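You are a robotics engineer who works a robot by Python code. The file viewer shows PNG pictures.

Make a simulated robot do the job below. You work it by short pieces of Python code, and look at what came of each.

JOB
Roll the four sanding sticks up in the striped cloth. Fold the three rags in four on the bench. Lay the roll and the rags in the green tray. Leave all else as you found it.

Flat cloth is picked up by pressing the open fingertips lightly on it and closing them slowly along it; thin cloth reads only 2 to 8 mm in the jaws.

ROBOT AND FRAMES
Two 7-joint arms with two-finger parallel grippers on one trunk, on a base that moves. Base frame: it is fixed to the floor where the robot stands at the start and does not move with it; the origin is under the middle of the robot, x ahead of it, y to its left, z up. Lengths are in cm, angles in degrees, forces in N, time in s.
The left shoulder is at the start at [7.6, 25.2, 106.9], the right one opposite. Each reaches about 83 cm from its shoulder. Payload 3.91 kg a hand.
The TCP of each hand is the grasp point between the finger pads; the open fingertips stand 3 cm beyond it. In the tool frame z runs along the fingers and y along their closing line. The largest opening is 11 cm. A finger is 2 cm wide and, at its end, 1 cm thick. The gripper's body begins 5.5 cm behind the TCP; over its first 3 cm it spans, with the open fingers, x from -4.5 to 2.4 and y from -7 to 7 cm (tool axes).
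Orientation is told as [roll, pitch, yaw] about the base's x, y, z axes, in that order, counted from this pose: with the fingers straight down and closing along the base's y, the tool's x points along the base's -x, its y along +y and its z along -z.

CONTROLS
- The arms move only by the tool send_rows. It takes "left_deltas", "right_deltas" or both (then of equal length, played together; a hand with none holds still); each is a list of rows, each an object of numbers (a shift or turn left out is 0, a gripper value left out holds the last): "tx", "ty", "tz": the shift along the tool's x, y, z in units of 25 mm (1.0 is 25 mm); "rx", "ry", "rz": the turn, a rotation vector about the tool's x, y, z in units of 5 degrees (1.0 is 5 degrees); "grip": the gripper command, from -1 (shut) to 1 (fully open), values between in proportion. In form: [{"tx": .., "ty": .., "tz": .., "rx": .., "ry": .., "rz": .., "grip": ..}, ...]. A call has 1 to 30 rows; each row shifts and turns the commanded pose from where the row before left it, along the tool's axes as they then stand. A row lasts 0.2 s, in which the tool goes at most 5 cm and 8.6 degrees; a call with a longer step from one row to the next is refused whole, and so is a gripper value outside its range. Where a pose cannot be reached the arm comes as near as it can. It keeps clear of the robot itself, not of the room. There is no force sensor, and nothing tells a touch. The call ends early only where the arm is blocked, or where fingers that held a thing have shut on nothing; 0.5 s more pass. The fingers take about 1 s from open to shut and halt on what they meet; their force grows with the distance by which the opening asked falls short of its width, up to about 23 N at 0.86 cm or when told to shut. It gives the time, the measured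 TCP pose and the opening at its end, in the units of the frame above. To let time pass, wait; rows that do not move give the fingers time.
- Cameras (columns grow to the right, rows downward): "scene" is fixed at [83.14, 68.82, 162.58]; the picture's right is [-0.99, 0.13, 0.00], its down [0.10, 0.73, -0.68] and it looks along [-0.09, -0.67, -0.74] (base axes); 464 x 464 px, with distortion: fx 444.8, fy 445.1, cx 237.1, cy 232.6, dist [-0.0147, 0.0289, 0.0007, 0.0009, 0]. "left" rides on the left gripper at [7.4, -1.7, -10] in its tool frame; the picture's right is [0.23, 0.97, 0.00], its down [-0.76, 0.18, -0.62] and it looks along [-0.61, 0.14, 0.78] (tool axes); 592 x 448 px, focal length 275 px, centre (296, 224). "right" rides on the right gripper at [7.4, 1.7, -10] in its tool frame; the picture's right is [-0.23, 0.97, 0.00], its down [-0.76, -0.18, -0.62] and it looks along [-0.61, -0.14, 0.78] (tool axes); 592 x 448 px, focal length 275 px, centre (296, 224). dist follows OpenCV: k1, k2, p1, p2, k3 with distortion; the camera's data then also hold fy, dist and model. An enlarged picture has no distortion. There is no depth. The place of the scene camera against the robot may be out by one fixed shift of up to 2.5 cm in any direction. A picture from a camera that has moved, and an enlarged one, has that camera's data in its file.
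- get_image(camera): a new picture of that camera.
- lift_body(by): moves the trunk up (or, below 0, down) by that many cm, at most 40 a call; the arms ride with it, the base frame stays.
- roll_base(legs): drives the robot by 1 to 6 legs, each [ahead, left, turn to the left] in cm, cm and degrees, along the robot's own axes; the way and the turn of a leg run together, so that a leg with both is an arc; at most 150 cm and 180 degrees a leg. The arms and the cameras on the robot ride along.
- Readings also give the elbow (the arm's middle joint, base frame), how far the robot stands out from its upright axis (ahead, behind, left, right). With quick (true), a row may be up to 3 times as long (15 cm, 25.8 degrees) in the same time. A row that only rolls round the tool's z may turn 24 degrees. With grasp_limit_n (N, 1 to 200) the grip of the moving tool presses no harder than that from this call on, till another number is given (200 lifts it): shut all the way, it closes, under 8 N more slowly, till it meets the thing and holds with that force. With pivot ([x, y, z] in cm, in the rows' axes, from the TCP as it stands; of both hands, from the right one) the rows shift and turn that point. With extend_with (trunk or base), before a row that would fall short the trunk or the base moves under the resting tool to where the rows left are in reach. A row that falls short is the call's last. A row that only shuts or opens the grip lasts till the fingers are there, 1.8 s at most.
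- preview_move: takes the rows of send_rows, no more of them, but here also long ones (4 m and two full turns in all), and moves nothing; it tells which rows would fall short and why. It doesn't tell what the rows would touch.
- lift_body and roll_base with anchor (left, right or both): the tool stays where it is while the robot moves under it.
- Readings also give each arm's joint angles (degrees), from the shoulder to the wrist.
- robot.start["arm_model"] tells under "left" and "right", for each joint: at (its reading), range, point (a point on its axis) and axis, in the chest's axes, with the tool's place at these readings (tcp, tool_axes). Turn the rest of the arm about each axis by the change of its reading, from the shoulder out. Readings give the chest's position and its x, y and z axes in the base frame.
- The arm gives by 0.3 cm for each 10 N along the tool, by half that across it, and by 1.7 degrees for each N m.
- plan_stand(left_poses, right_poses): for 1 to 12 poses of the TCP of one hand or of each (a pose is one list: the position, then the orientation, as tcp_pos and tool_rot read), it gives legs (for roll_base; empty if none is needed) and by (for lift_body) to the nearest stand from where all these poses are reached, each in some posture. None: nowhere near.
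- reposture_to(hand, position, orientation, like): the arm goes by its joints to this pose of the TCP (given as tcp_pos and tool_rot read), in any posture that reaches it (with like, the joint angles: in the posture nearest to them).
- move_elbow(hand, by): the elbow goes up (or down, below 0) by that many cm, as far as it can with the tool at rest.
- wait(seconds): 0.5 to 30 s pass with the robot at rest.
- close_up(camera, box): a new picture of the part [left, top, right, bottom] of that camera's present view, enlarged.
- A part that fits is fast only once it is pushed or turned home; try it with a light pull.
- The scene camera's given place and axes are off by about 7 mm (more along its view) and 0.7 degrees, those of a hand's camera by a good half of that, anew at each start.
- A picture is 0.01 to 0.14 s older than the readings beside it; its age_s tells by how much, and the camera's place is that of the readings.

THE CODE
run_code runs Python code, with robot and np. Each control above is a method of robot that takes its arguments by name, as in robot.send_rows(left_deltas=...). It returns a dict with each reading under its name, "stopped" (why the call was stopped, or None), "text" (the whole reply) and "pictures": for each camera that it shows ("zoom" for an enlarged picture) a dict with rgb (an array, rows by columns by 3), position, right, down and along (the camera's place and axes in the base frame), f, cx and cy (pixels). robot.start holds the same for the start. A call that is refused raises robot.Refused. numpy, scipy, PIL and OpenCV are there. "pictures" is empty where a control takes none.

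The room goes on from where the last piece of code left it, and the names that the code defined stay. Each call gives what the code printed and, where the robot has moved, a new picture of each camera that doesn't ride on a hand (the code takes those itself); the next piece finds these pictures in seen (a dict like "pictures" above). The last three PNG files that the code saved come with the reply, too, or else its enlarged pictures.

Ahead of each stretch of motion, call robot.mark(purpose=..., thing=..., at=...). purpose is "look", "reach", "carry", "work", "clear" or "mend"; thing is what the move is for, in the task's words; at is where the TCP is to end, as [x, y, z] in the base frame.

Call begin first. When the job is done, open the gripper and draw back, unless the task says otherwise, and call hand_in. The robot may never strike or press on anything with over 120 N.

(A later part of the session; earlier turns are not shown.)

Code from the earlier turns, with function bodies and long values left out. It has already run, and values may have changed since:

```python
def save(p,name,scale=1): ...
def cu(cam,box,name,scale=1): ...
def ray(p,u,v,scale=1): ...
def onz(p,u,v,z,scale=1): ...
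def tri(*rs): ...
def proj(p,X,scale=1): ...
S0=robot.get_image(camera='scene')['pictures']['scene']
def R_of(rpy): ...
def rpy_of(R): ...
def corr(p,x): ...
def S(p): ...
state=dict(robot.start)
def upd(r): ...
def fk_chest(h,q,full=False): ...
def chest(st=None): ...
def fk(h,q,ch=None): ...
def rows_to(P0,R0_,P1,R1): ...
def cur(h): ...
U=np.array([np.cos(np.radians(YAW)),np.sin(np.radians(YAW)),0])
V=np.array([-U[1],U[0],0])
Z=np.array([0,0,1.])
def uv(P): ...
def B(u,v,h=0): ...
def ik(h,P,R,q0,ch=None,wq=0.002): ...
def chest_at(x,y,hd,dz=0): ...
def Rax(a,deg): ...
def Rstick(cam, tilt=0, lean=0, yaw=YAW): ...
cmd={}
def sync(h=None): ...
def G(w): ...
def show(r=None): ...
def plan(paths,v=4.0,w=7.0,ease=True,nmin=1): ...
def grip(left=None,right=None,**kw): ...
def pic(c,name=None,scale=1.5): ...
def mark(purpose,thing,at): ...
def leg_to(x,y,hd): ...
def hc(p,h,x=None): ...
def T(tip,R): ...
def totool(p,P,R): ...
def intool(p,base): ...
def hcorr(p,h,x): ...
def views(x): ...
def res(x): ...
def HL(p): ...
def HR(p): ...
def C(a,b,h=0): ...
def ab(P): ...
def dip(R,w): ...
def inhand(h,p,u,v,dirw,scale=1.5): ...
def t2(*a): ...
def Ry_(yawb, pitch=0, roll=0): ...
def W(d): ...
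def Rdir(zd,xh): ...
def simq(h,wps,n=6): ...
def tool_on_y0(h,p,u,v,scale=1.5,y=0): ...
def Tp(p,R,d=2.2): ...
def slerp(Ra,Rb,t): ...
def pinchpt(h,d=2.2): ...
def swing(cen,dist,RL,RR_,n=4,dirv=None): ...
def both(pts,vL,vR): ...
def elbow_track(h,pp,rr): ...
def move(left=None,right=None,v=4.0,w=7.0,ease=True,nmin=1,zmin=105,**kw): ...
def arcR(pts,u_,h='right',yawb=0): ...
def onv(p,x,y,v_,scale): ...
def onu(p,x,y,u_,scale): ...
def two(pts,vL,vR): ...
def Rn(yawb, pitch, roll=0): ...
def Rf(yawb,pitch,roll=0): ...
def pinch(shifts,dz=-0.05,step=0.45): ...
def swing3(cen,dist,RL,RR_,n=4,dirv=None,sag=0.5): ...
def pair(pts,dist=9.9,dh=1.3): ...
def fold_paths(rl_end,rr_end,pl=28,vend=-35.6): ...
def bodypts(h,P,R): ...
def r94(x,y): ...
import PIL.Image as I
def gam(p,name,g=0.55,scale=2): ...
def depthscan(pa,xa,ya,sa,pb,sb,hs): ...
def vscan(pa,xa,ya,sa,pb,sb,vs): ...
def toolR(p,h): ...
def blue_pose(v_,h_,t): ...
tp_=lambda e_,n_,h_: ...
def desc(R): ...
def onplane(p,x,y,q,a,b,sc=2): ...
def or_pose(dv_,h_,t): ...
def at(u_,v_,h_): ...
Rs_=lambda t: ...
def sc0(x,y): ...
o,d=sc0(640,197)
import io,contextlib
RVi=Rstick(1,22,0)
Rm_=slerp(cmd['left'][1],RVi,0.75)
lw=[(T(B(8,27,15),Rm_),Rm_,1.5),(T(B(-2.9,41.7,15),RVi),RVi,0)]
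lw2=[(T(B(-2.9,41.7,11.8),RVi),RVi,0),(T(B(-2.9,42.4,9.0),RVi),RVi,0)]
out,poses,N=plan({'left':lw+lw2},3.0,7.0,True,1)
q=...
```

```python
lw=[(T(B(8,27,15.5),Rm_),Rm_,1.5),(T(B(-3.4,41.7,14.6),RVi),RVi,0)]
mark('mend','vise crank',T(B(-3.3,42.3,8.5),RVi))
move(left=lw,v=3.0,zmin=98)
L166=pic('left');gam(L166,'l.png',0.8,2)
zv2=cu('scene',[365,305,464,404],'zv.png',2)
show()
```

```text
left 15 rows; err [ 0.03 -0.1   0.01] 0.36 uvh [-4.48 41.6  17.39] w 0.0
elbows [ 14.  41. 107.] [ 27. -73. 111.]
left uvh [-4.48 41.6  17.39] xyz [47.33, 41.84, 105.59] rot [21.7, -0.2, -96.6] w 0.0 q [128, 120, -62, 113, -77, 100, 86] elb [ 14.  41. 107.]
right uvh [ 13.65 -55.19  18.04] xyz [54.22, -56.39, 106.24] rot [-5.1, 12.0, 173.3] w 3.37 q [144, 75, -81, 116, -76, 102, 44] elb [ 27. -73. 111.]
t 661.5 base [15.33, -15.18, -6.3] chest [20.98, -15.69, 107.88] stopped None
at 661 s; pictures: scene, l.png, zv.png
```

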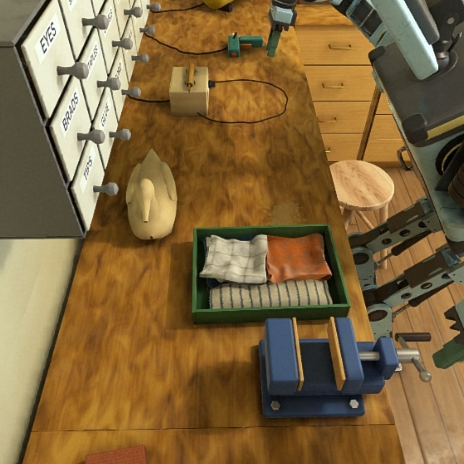

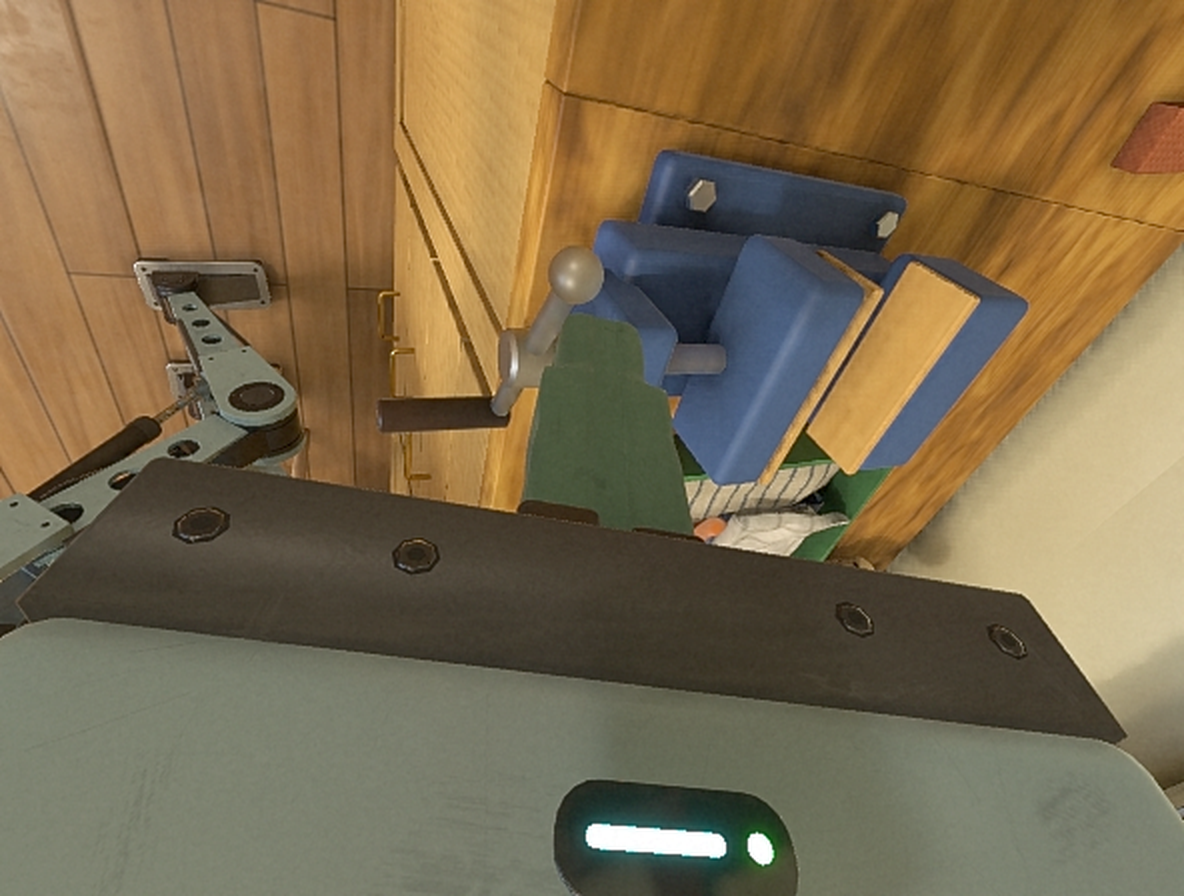

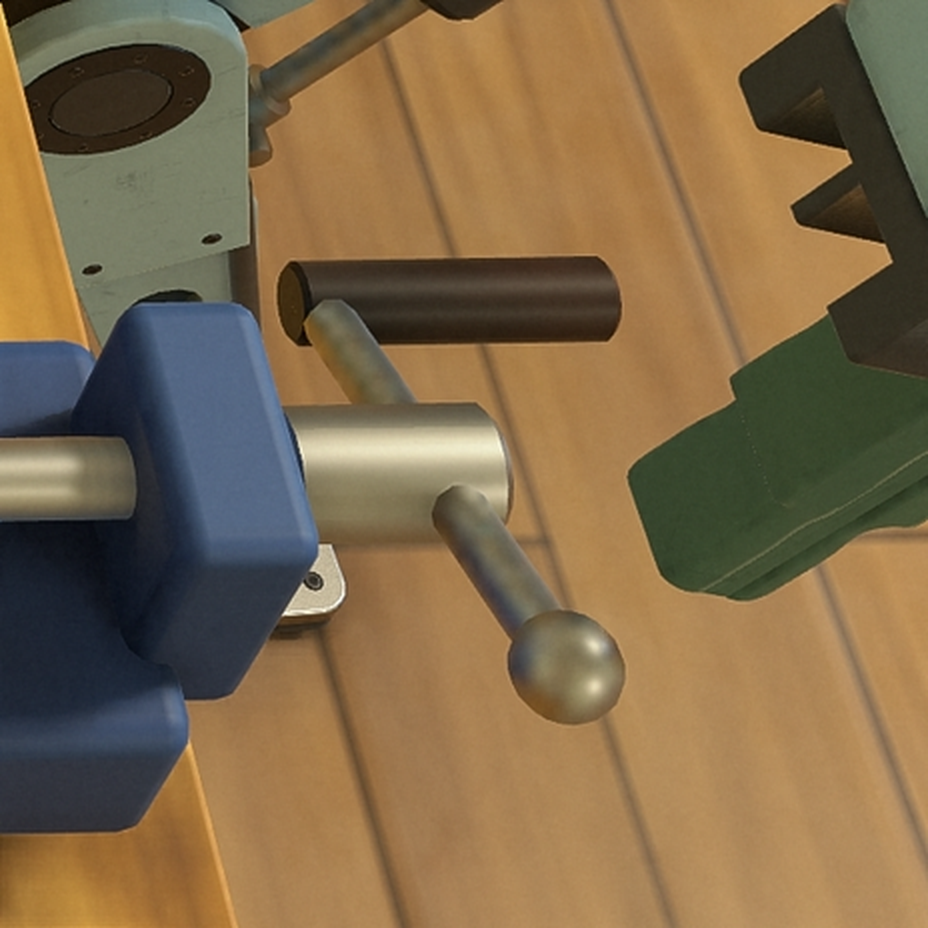

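```python
b_,e_=t2(ray(S(zv2),567,667,2),ray(HL(L166),576,275,2));print(b_,e_)
g_,e_=t2(ray(S(zv2),605,299,2),ray(HL(L166),385,415,2));print(g_,e_)
o,d=sc0(533,778);b0=uv(o+d*((b_[0]-uv(o)[0])/(d@U)));print('start',b0)
o,d=ray(S(zv2),567,667,2);b1=uv(o+d*((b_[0]-uv(o)[0])/(d@U)));print('now',b1)
zt=np.array([RVi[:,2]@U,RVi[:,2]@V,RVi[:,2]@Z])
Pb=lambda p: T(B(*(np.array(p)-0.95*zt)),RVi)
lw=[(Pb(b_+[0,0,0.5]),RVi,0),(Pb(b_+[0,0.4,-1.0]),RVi,0),(Pb(b_+[0,0.65,-2.3]),RVi,0)]
move(left=lw,v=0.9,zmin=97)
zv3=cu('scene',[365,305,464,404],'zv.png',2)
L167=pic('left');gam(L167,'l.png',0.8,1.5)
```

```text
[-2.6  41.79 10.55] [0.08, 0.08]
[-7.87 32.46  5.47] [0.17, 0.17]
start [-2.6  42.38  7.96]
now [-2.6  41.71 10.58]
left 9 rows; err [-0.15  0.09  0.21] 0.37 uvh [-4.23 42.51 12.12] w 0.0
elbows [ 13.  40. 106.] [ 27. -73. 112.]
at 664 s; pictures: scene, zv.png, l.png
```

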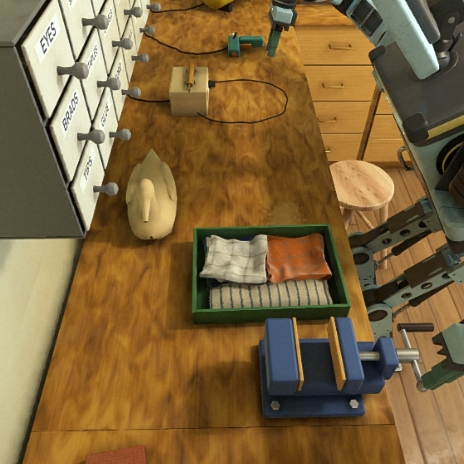

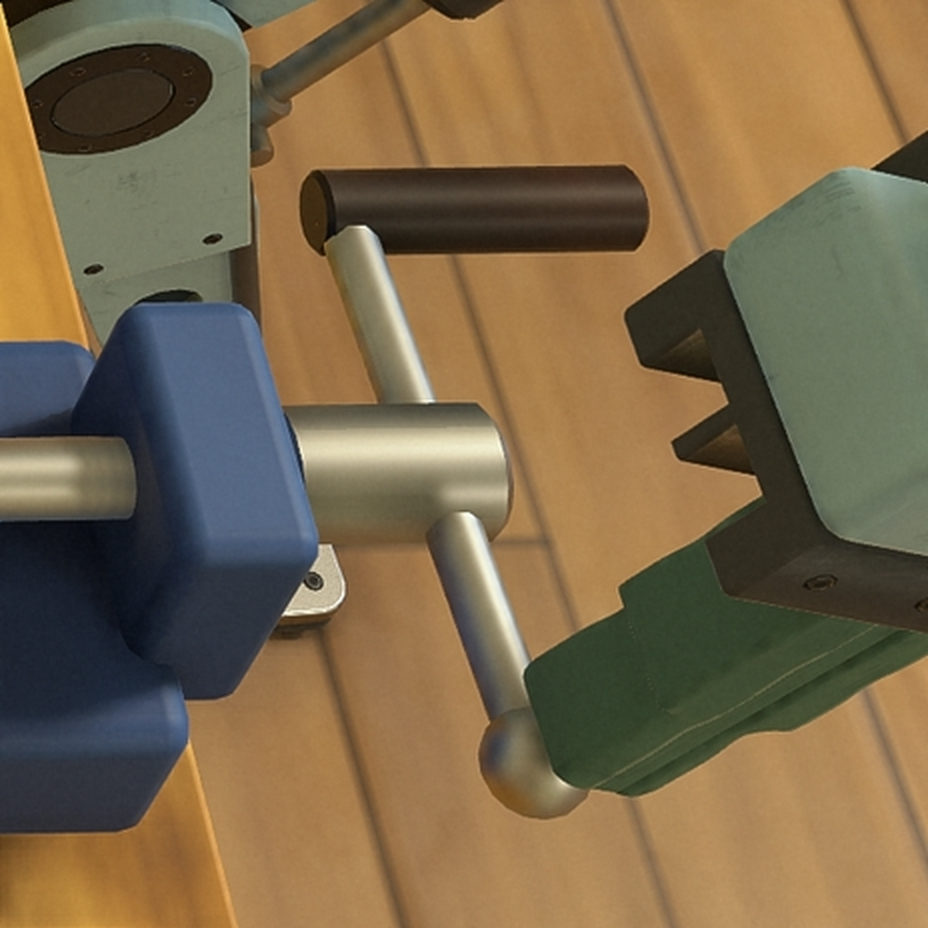

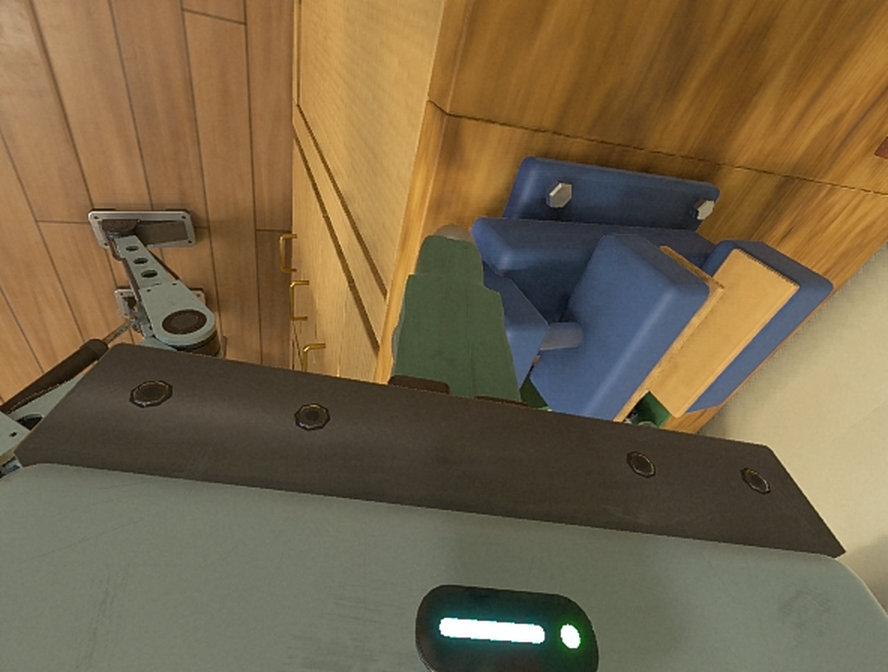

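```python
move(left=[(Pb(b_+[0,0.67,-2.65]),RVi,0)],v=0.5,zmin=97)
RLf=Rstick(1,26,0)
lw=[(T(B(-4.5,42.3,13.5),RVi),RVi,1.5),(T(B(-11,41,16.5),RLf),RLf,11)]
Pr0,Rr0=cmd['right']
rw=[(Pr0,Rr0,5),(Pr0,Rr0,11)]
if move(left=lw,right=rw,dry=True):
    mark('clear','vise crank',lw[-1][0])
    move(left=lw,right=rw,v=2.5,zmin=95)
zv4=cu('scene',[365,305,464,404],'zv.png',2)
zt_=cu('scene',[185,200,355,340],'zt.png',2);gam(zt_,'zt.png',0.8,2)
show()
```

```text
left 1 rows; err [-0.14  0.05  0.21] 0.37 uvh [-4.22 42.49 11.77] w 0.0
elbows [ 12.  40. 106.] [ 27. -73. 112.]
left elbow min z 104.5 end [  8.  38. 105.] q [133. 131. -58. 117. -71. 104.  80.]
right elbow min z 111.6 end [ 27. -73. 112.] q [143.  75. -81. 117. -76. 101.  44.]
PREVIEW 7 rows: every row is in reach
left 8 rows; err [ 0.07 -0.05  0.  ] 0.3 uvh [-12.24  40.95  19.2 ] w 10.99
right 8 rows; err [-0.01 -0.01 -0.02] 0.0 uvh [ 13.64 -55.19  18.03] w 10.99
elbows [  7.  37. 106.] [ 27. -73. 111.]
left uvh [-12.24  40.95  19.2 ] xyz [39.55, 42.09, 107.4] rot [26.0, -0.3, -96.6] w 10.99 q [130, 133, -57, 117, -70, 101, 79] elb [  7.  37. 106.]
right uvh [ 13.64 -55.19  18.03] xyz [54.21, -56.39, 106.23] rot [-5.1, 12.0, 173.3] w 10.99 q [144, 75, -81, 117, -76, 102, 44] elb [ 27. -73. 111.]
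t 666.3 base [15.33, -15.17, -6.3] chest [21.02, -15.68, 107.94] stopped None
at 666 s; pictures: scene, zv.png, zt.png
```

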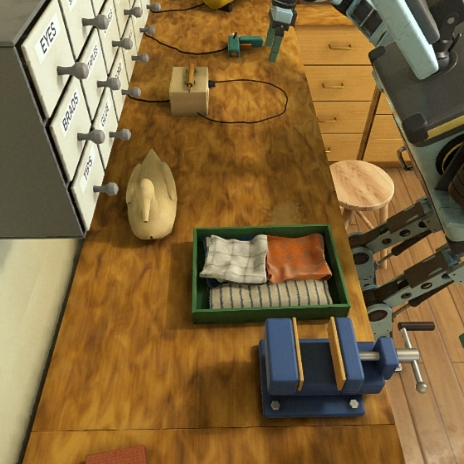

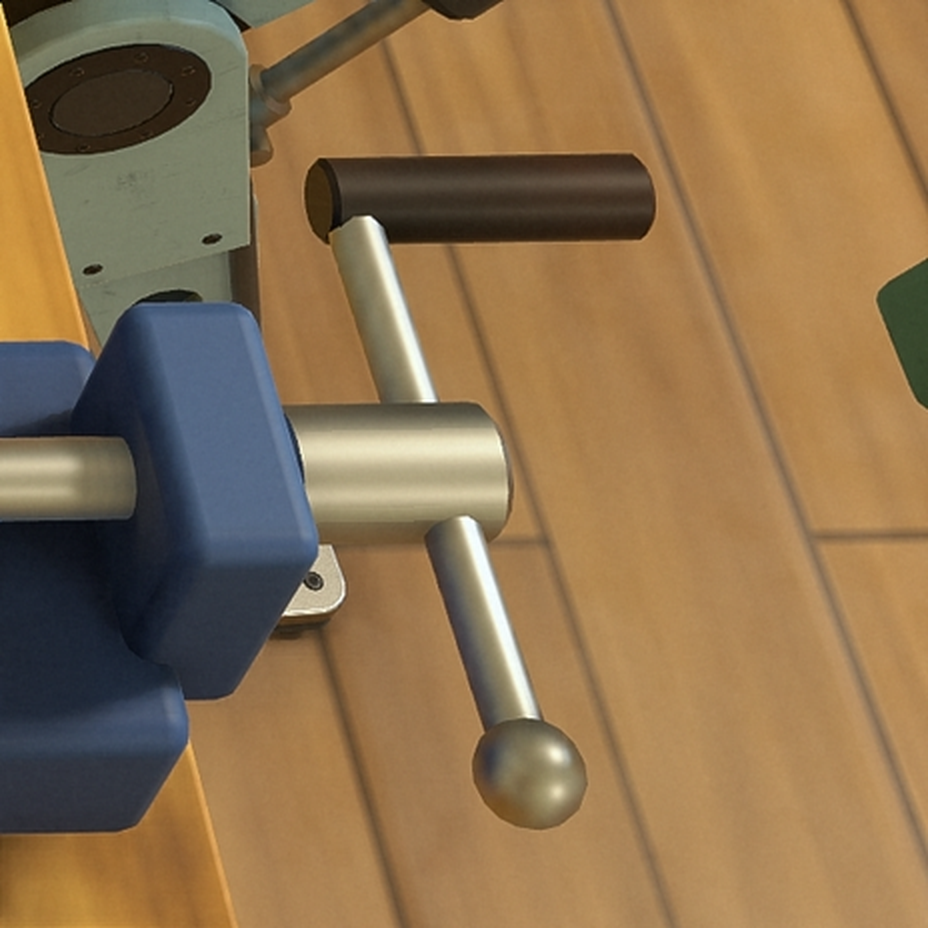

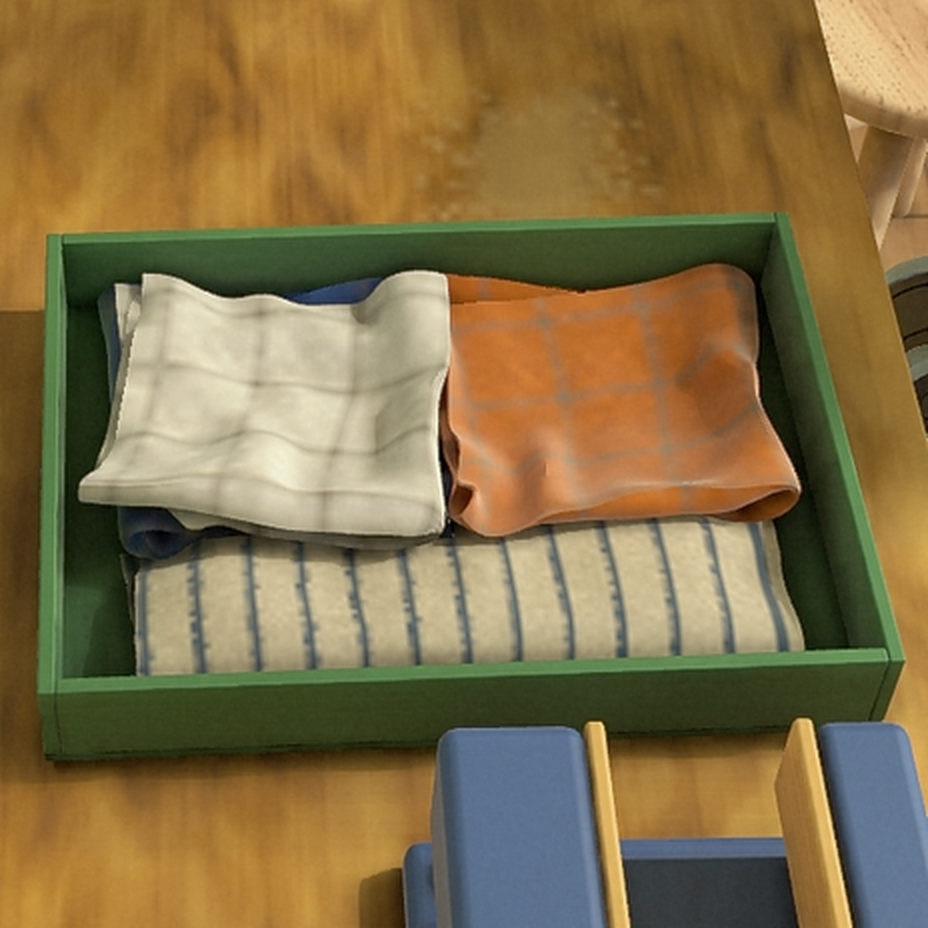

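```python
s_now=pic('scene')
bl=(0.5*S0['rgb']+0.5*s_now['rgb']).astype('uint8')
I.fromarray(bl).resize((1160,1160),I.LANCZOS).save('blend.png')
pr=pic('right');gam(pr,'r.png',0.8,1.5)
pl=pic('left');gam(pl,'l.png',0.8,1.5)
```

```text
at 666 s; pictures: blend.png, r.png, l.png
```

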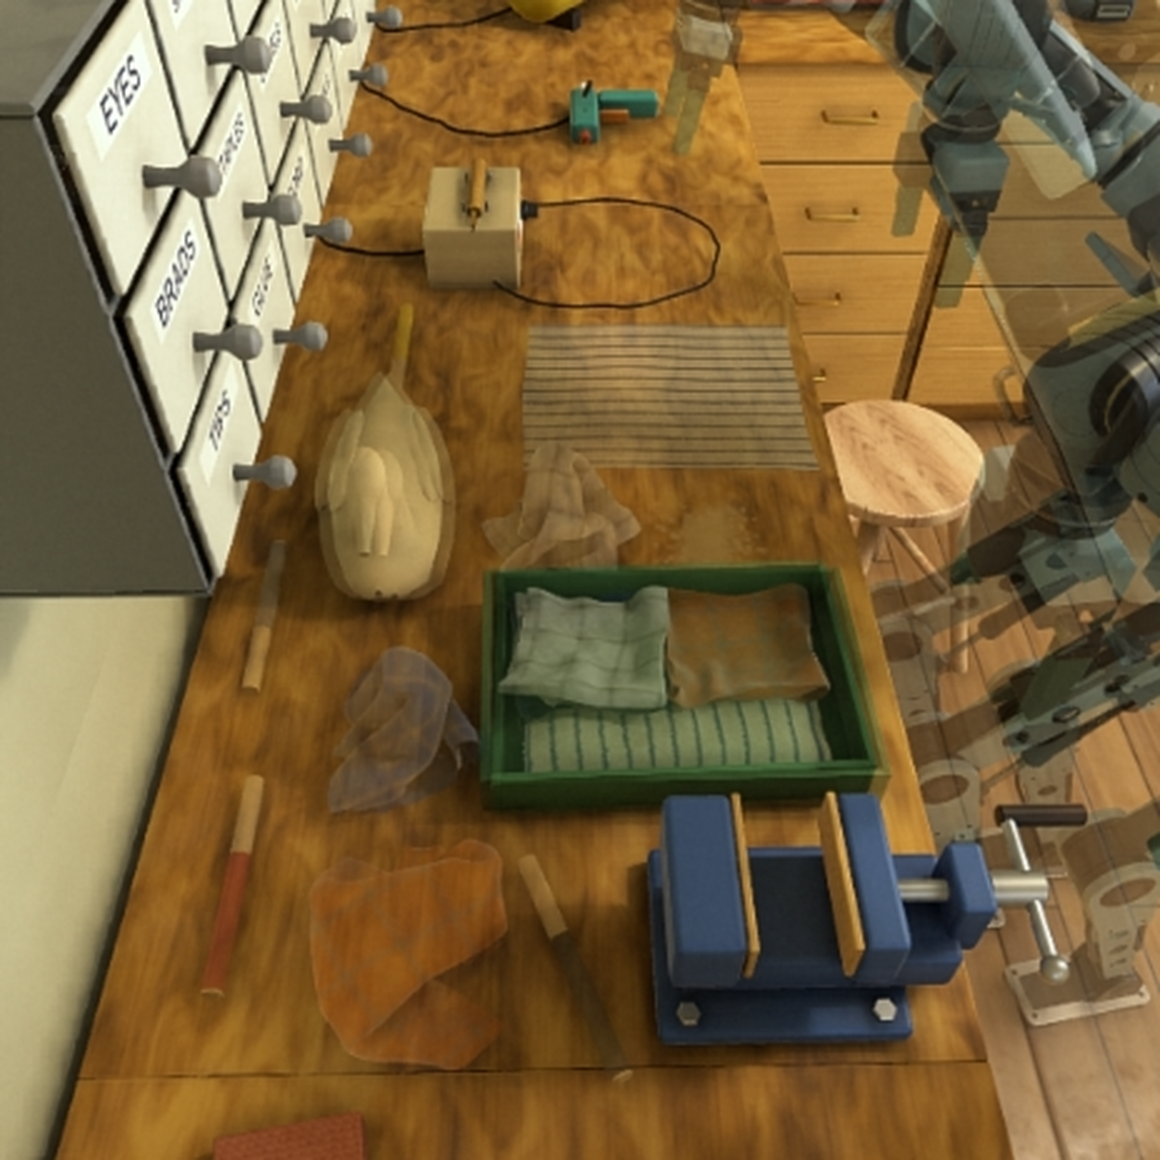

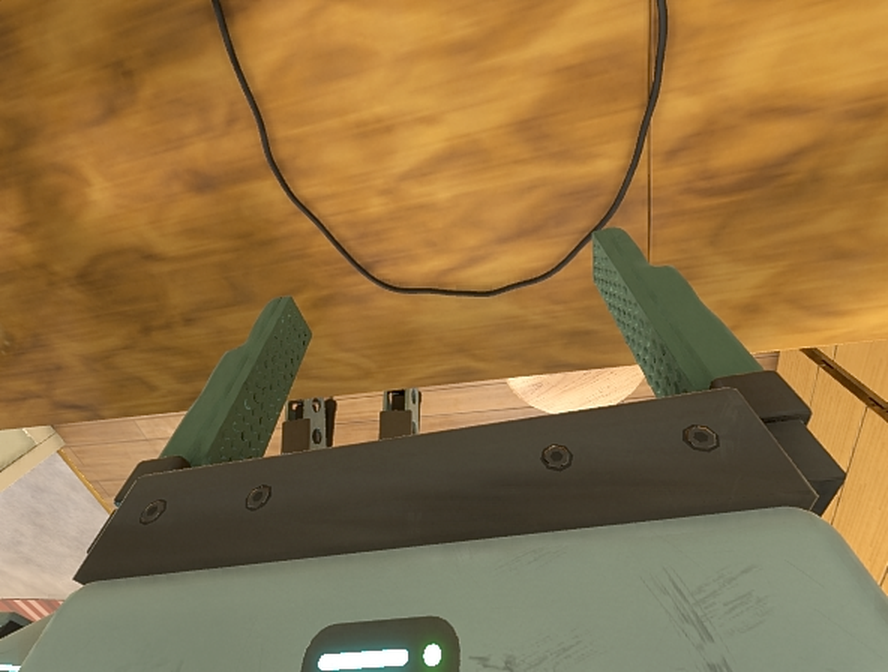

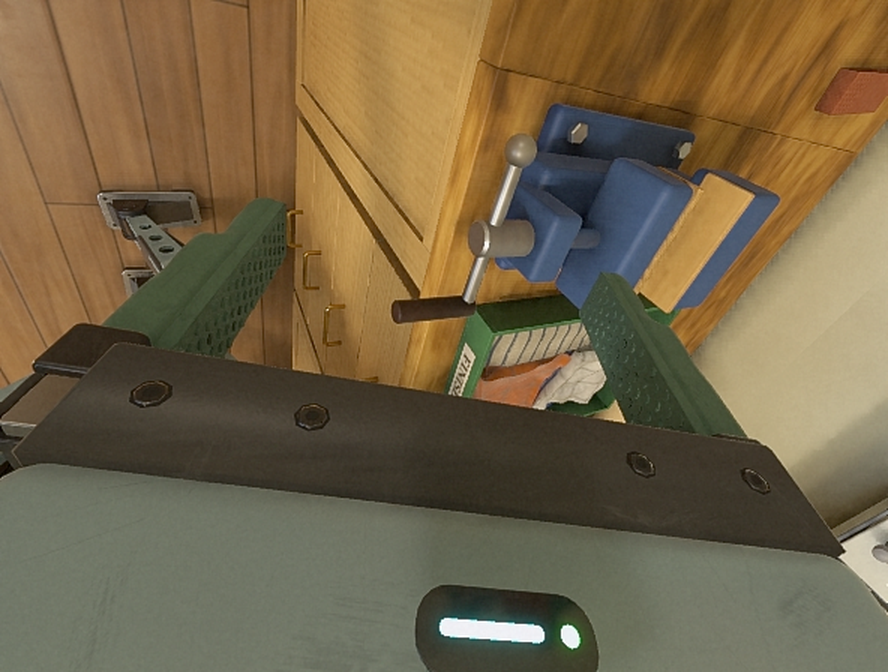

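Request:
hand_in()

```text
Handed in.
```

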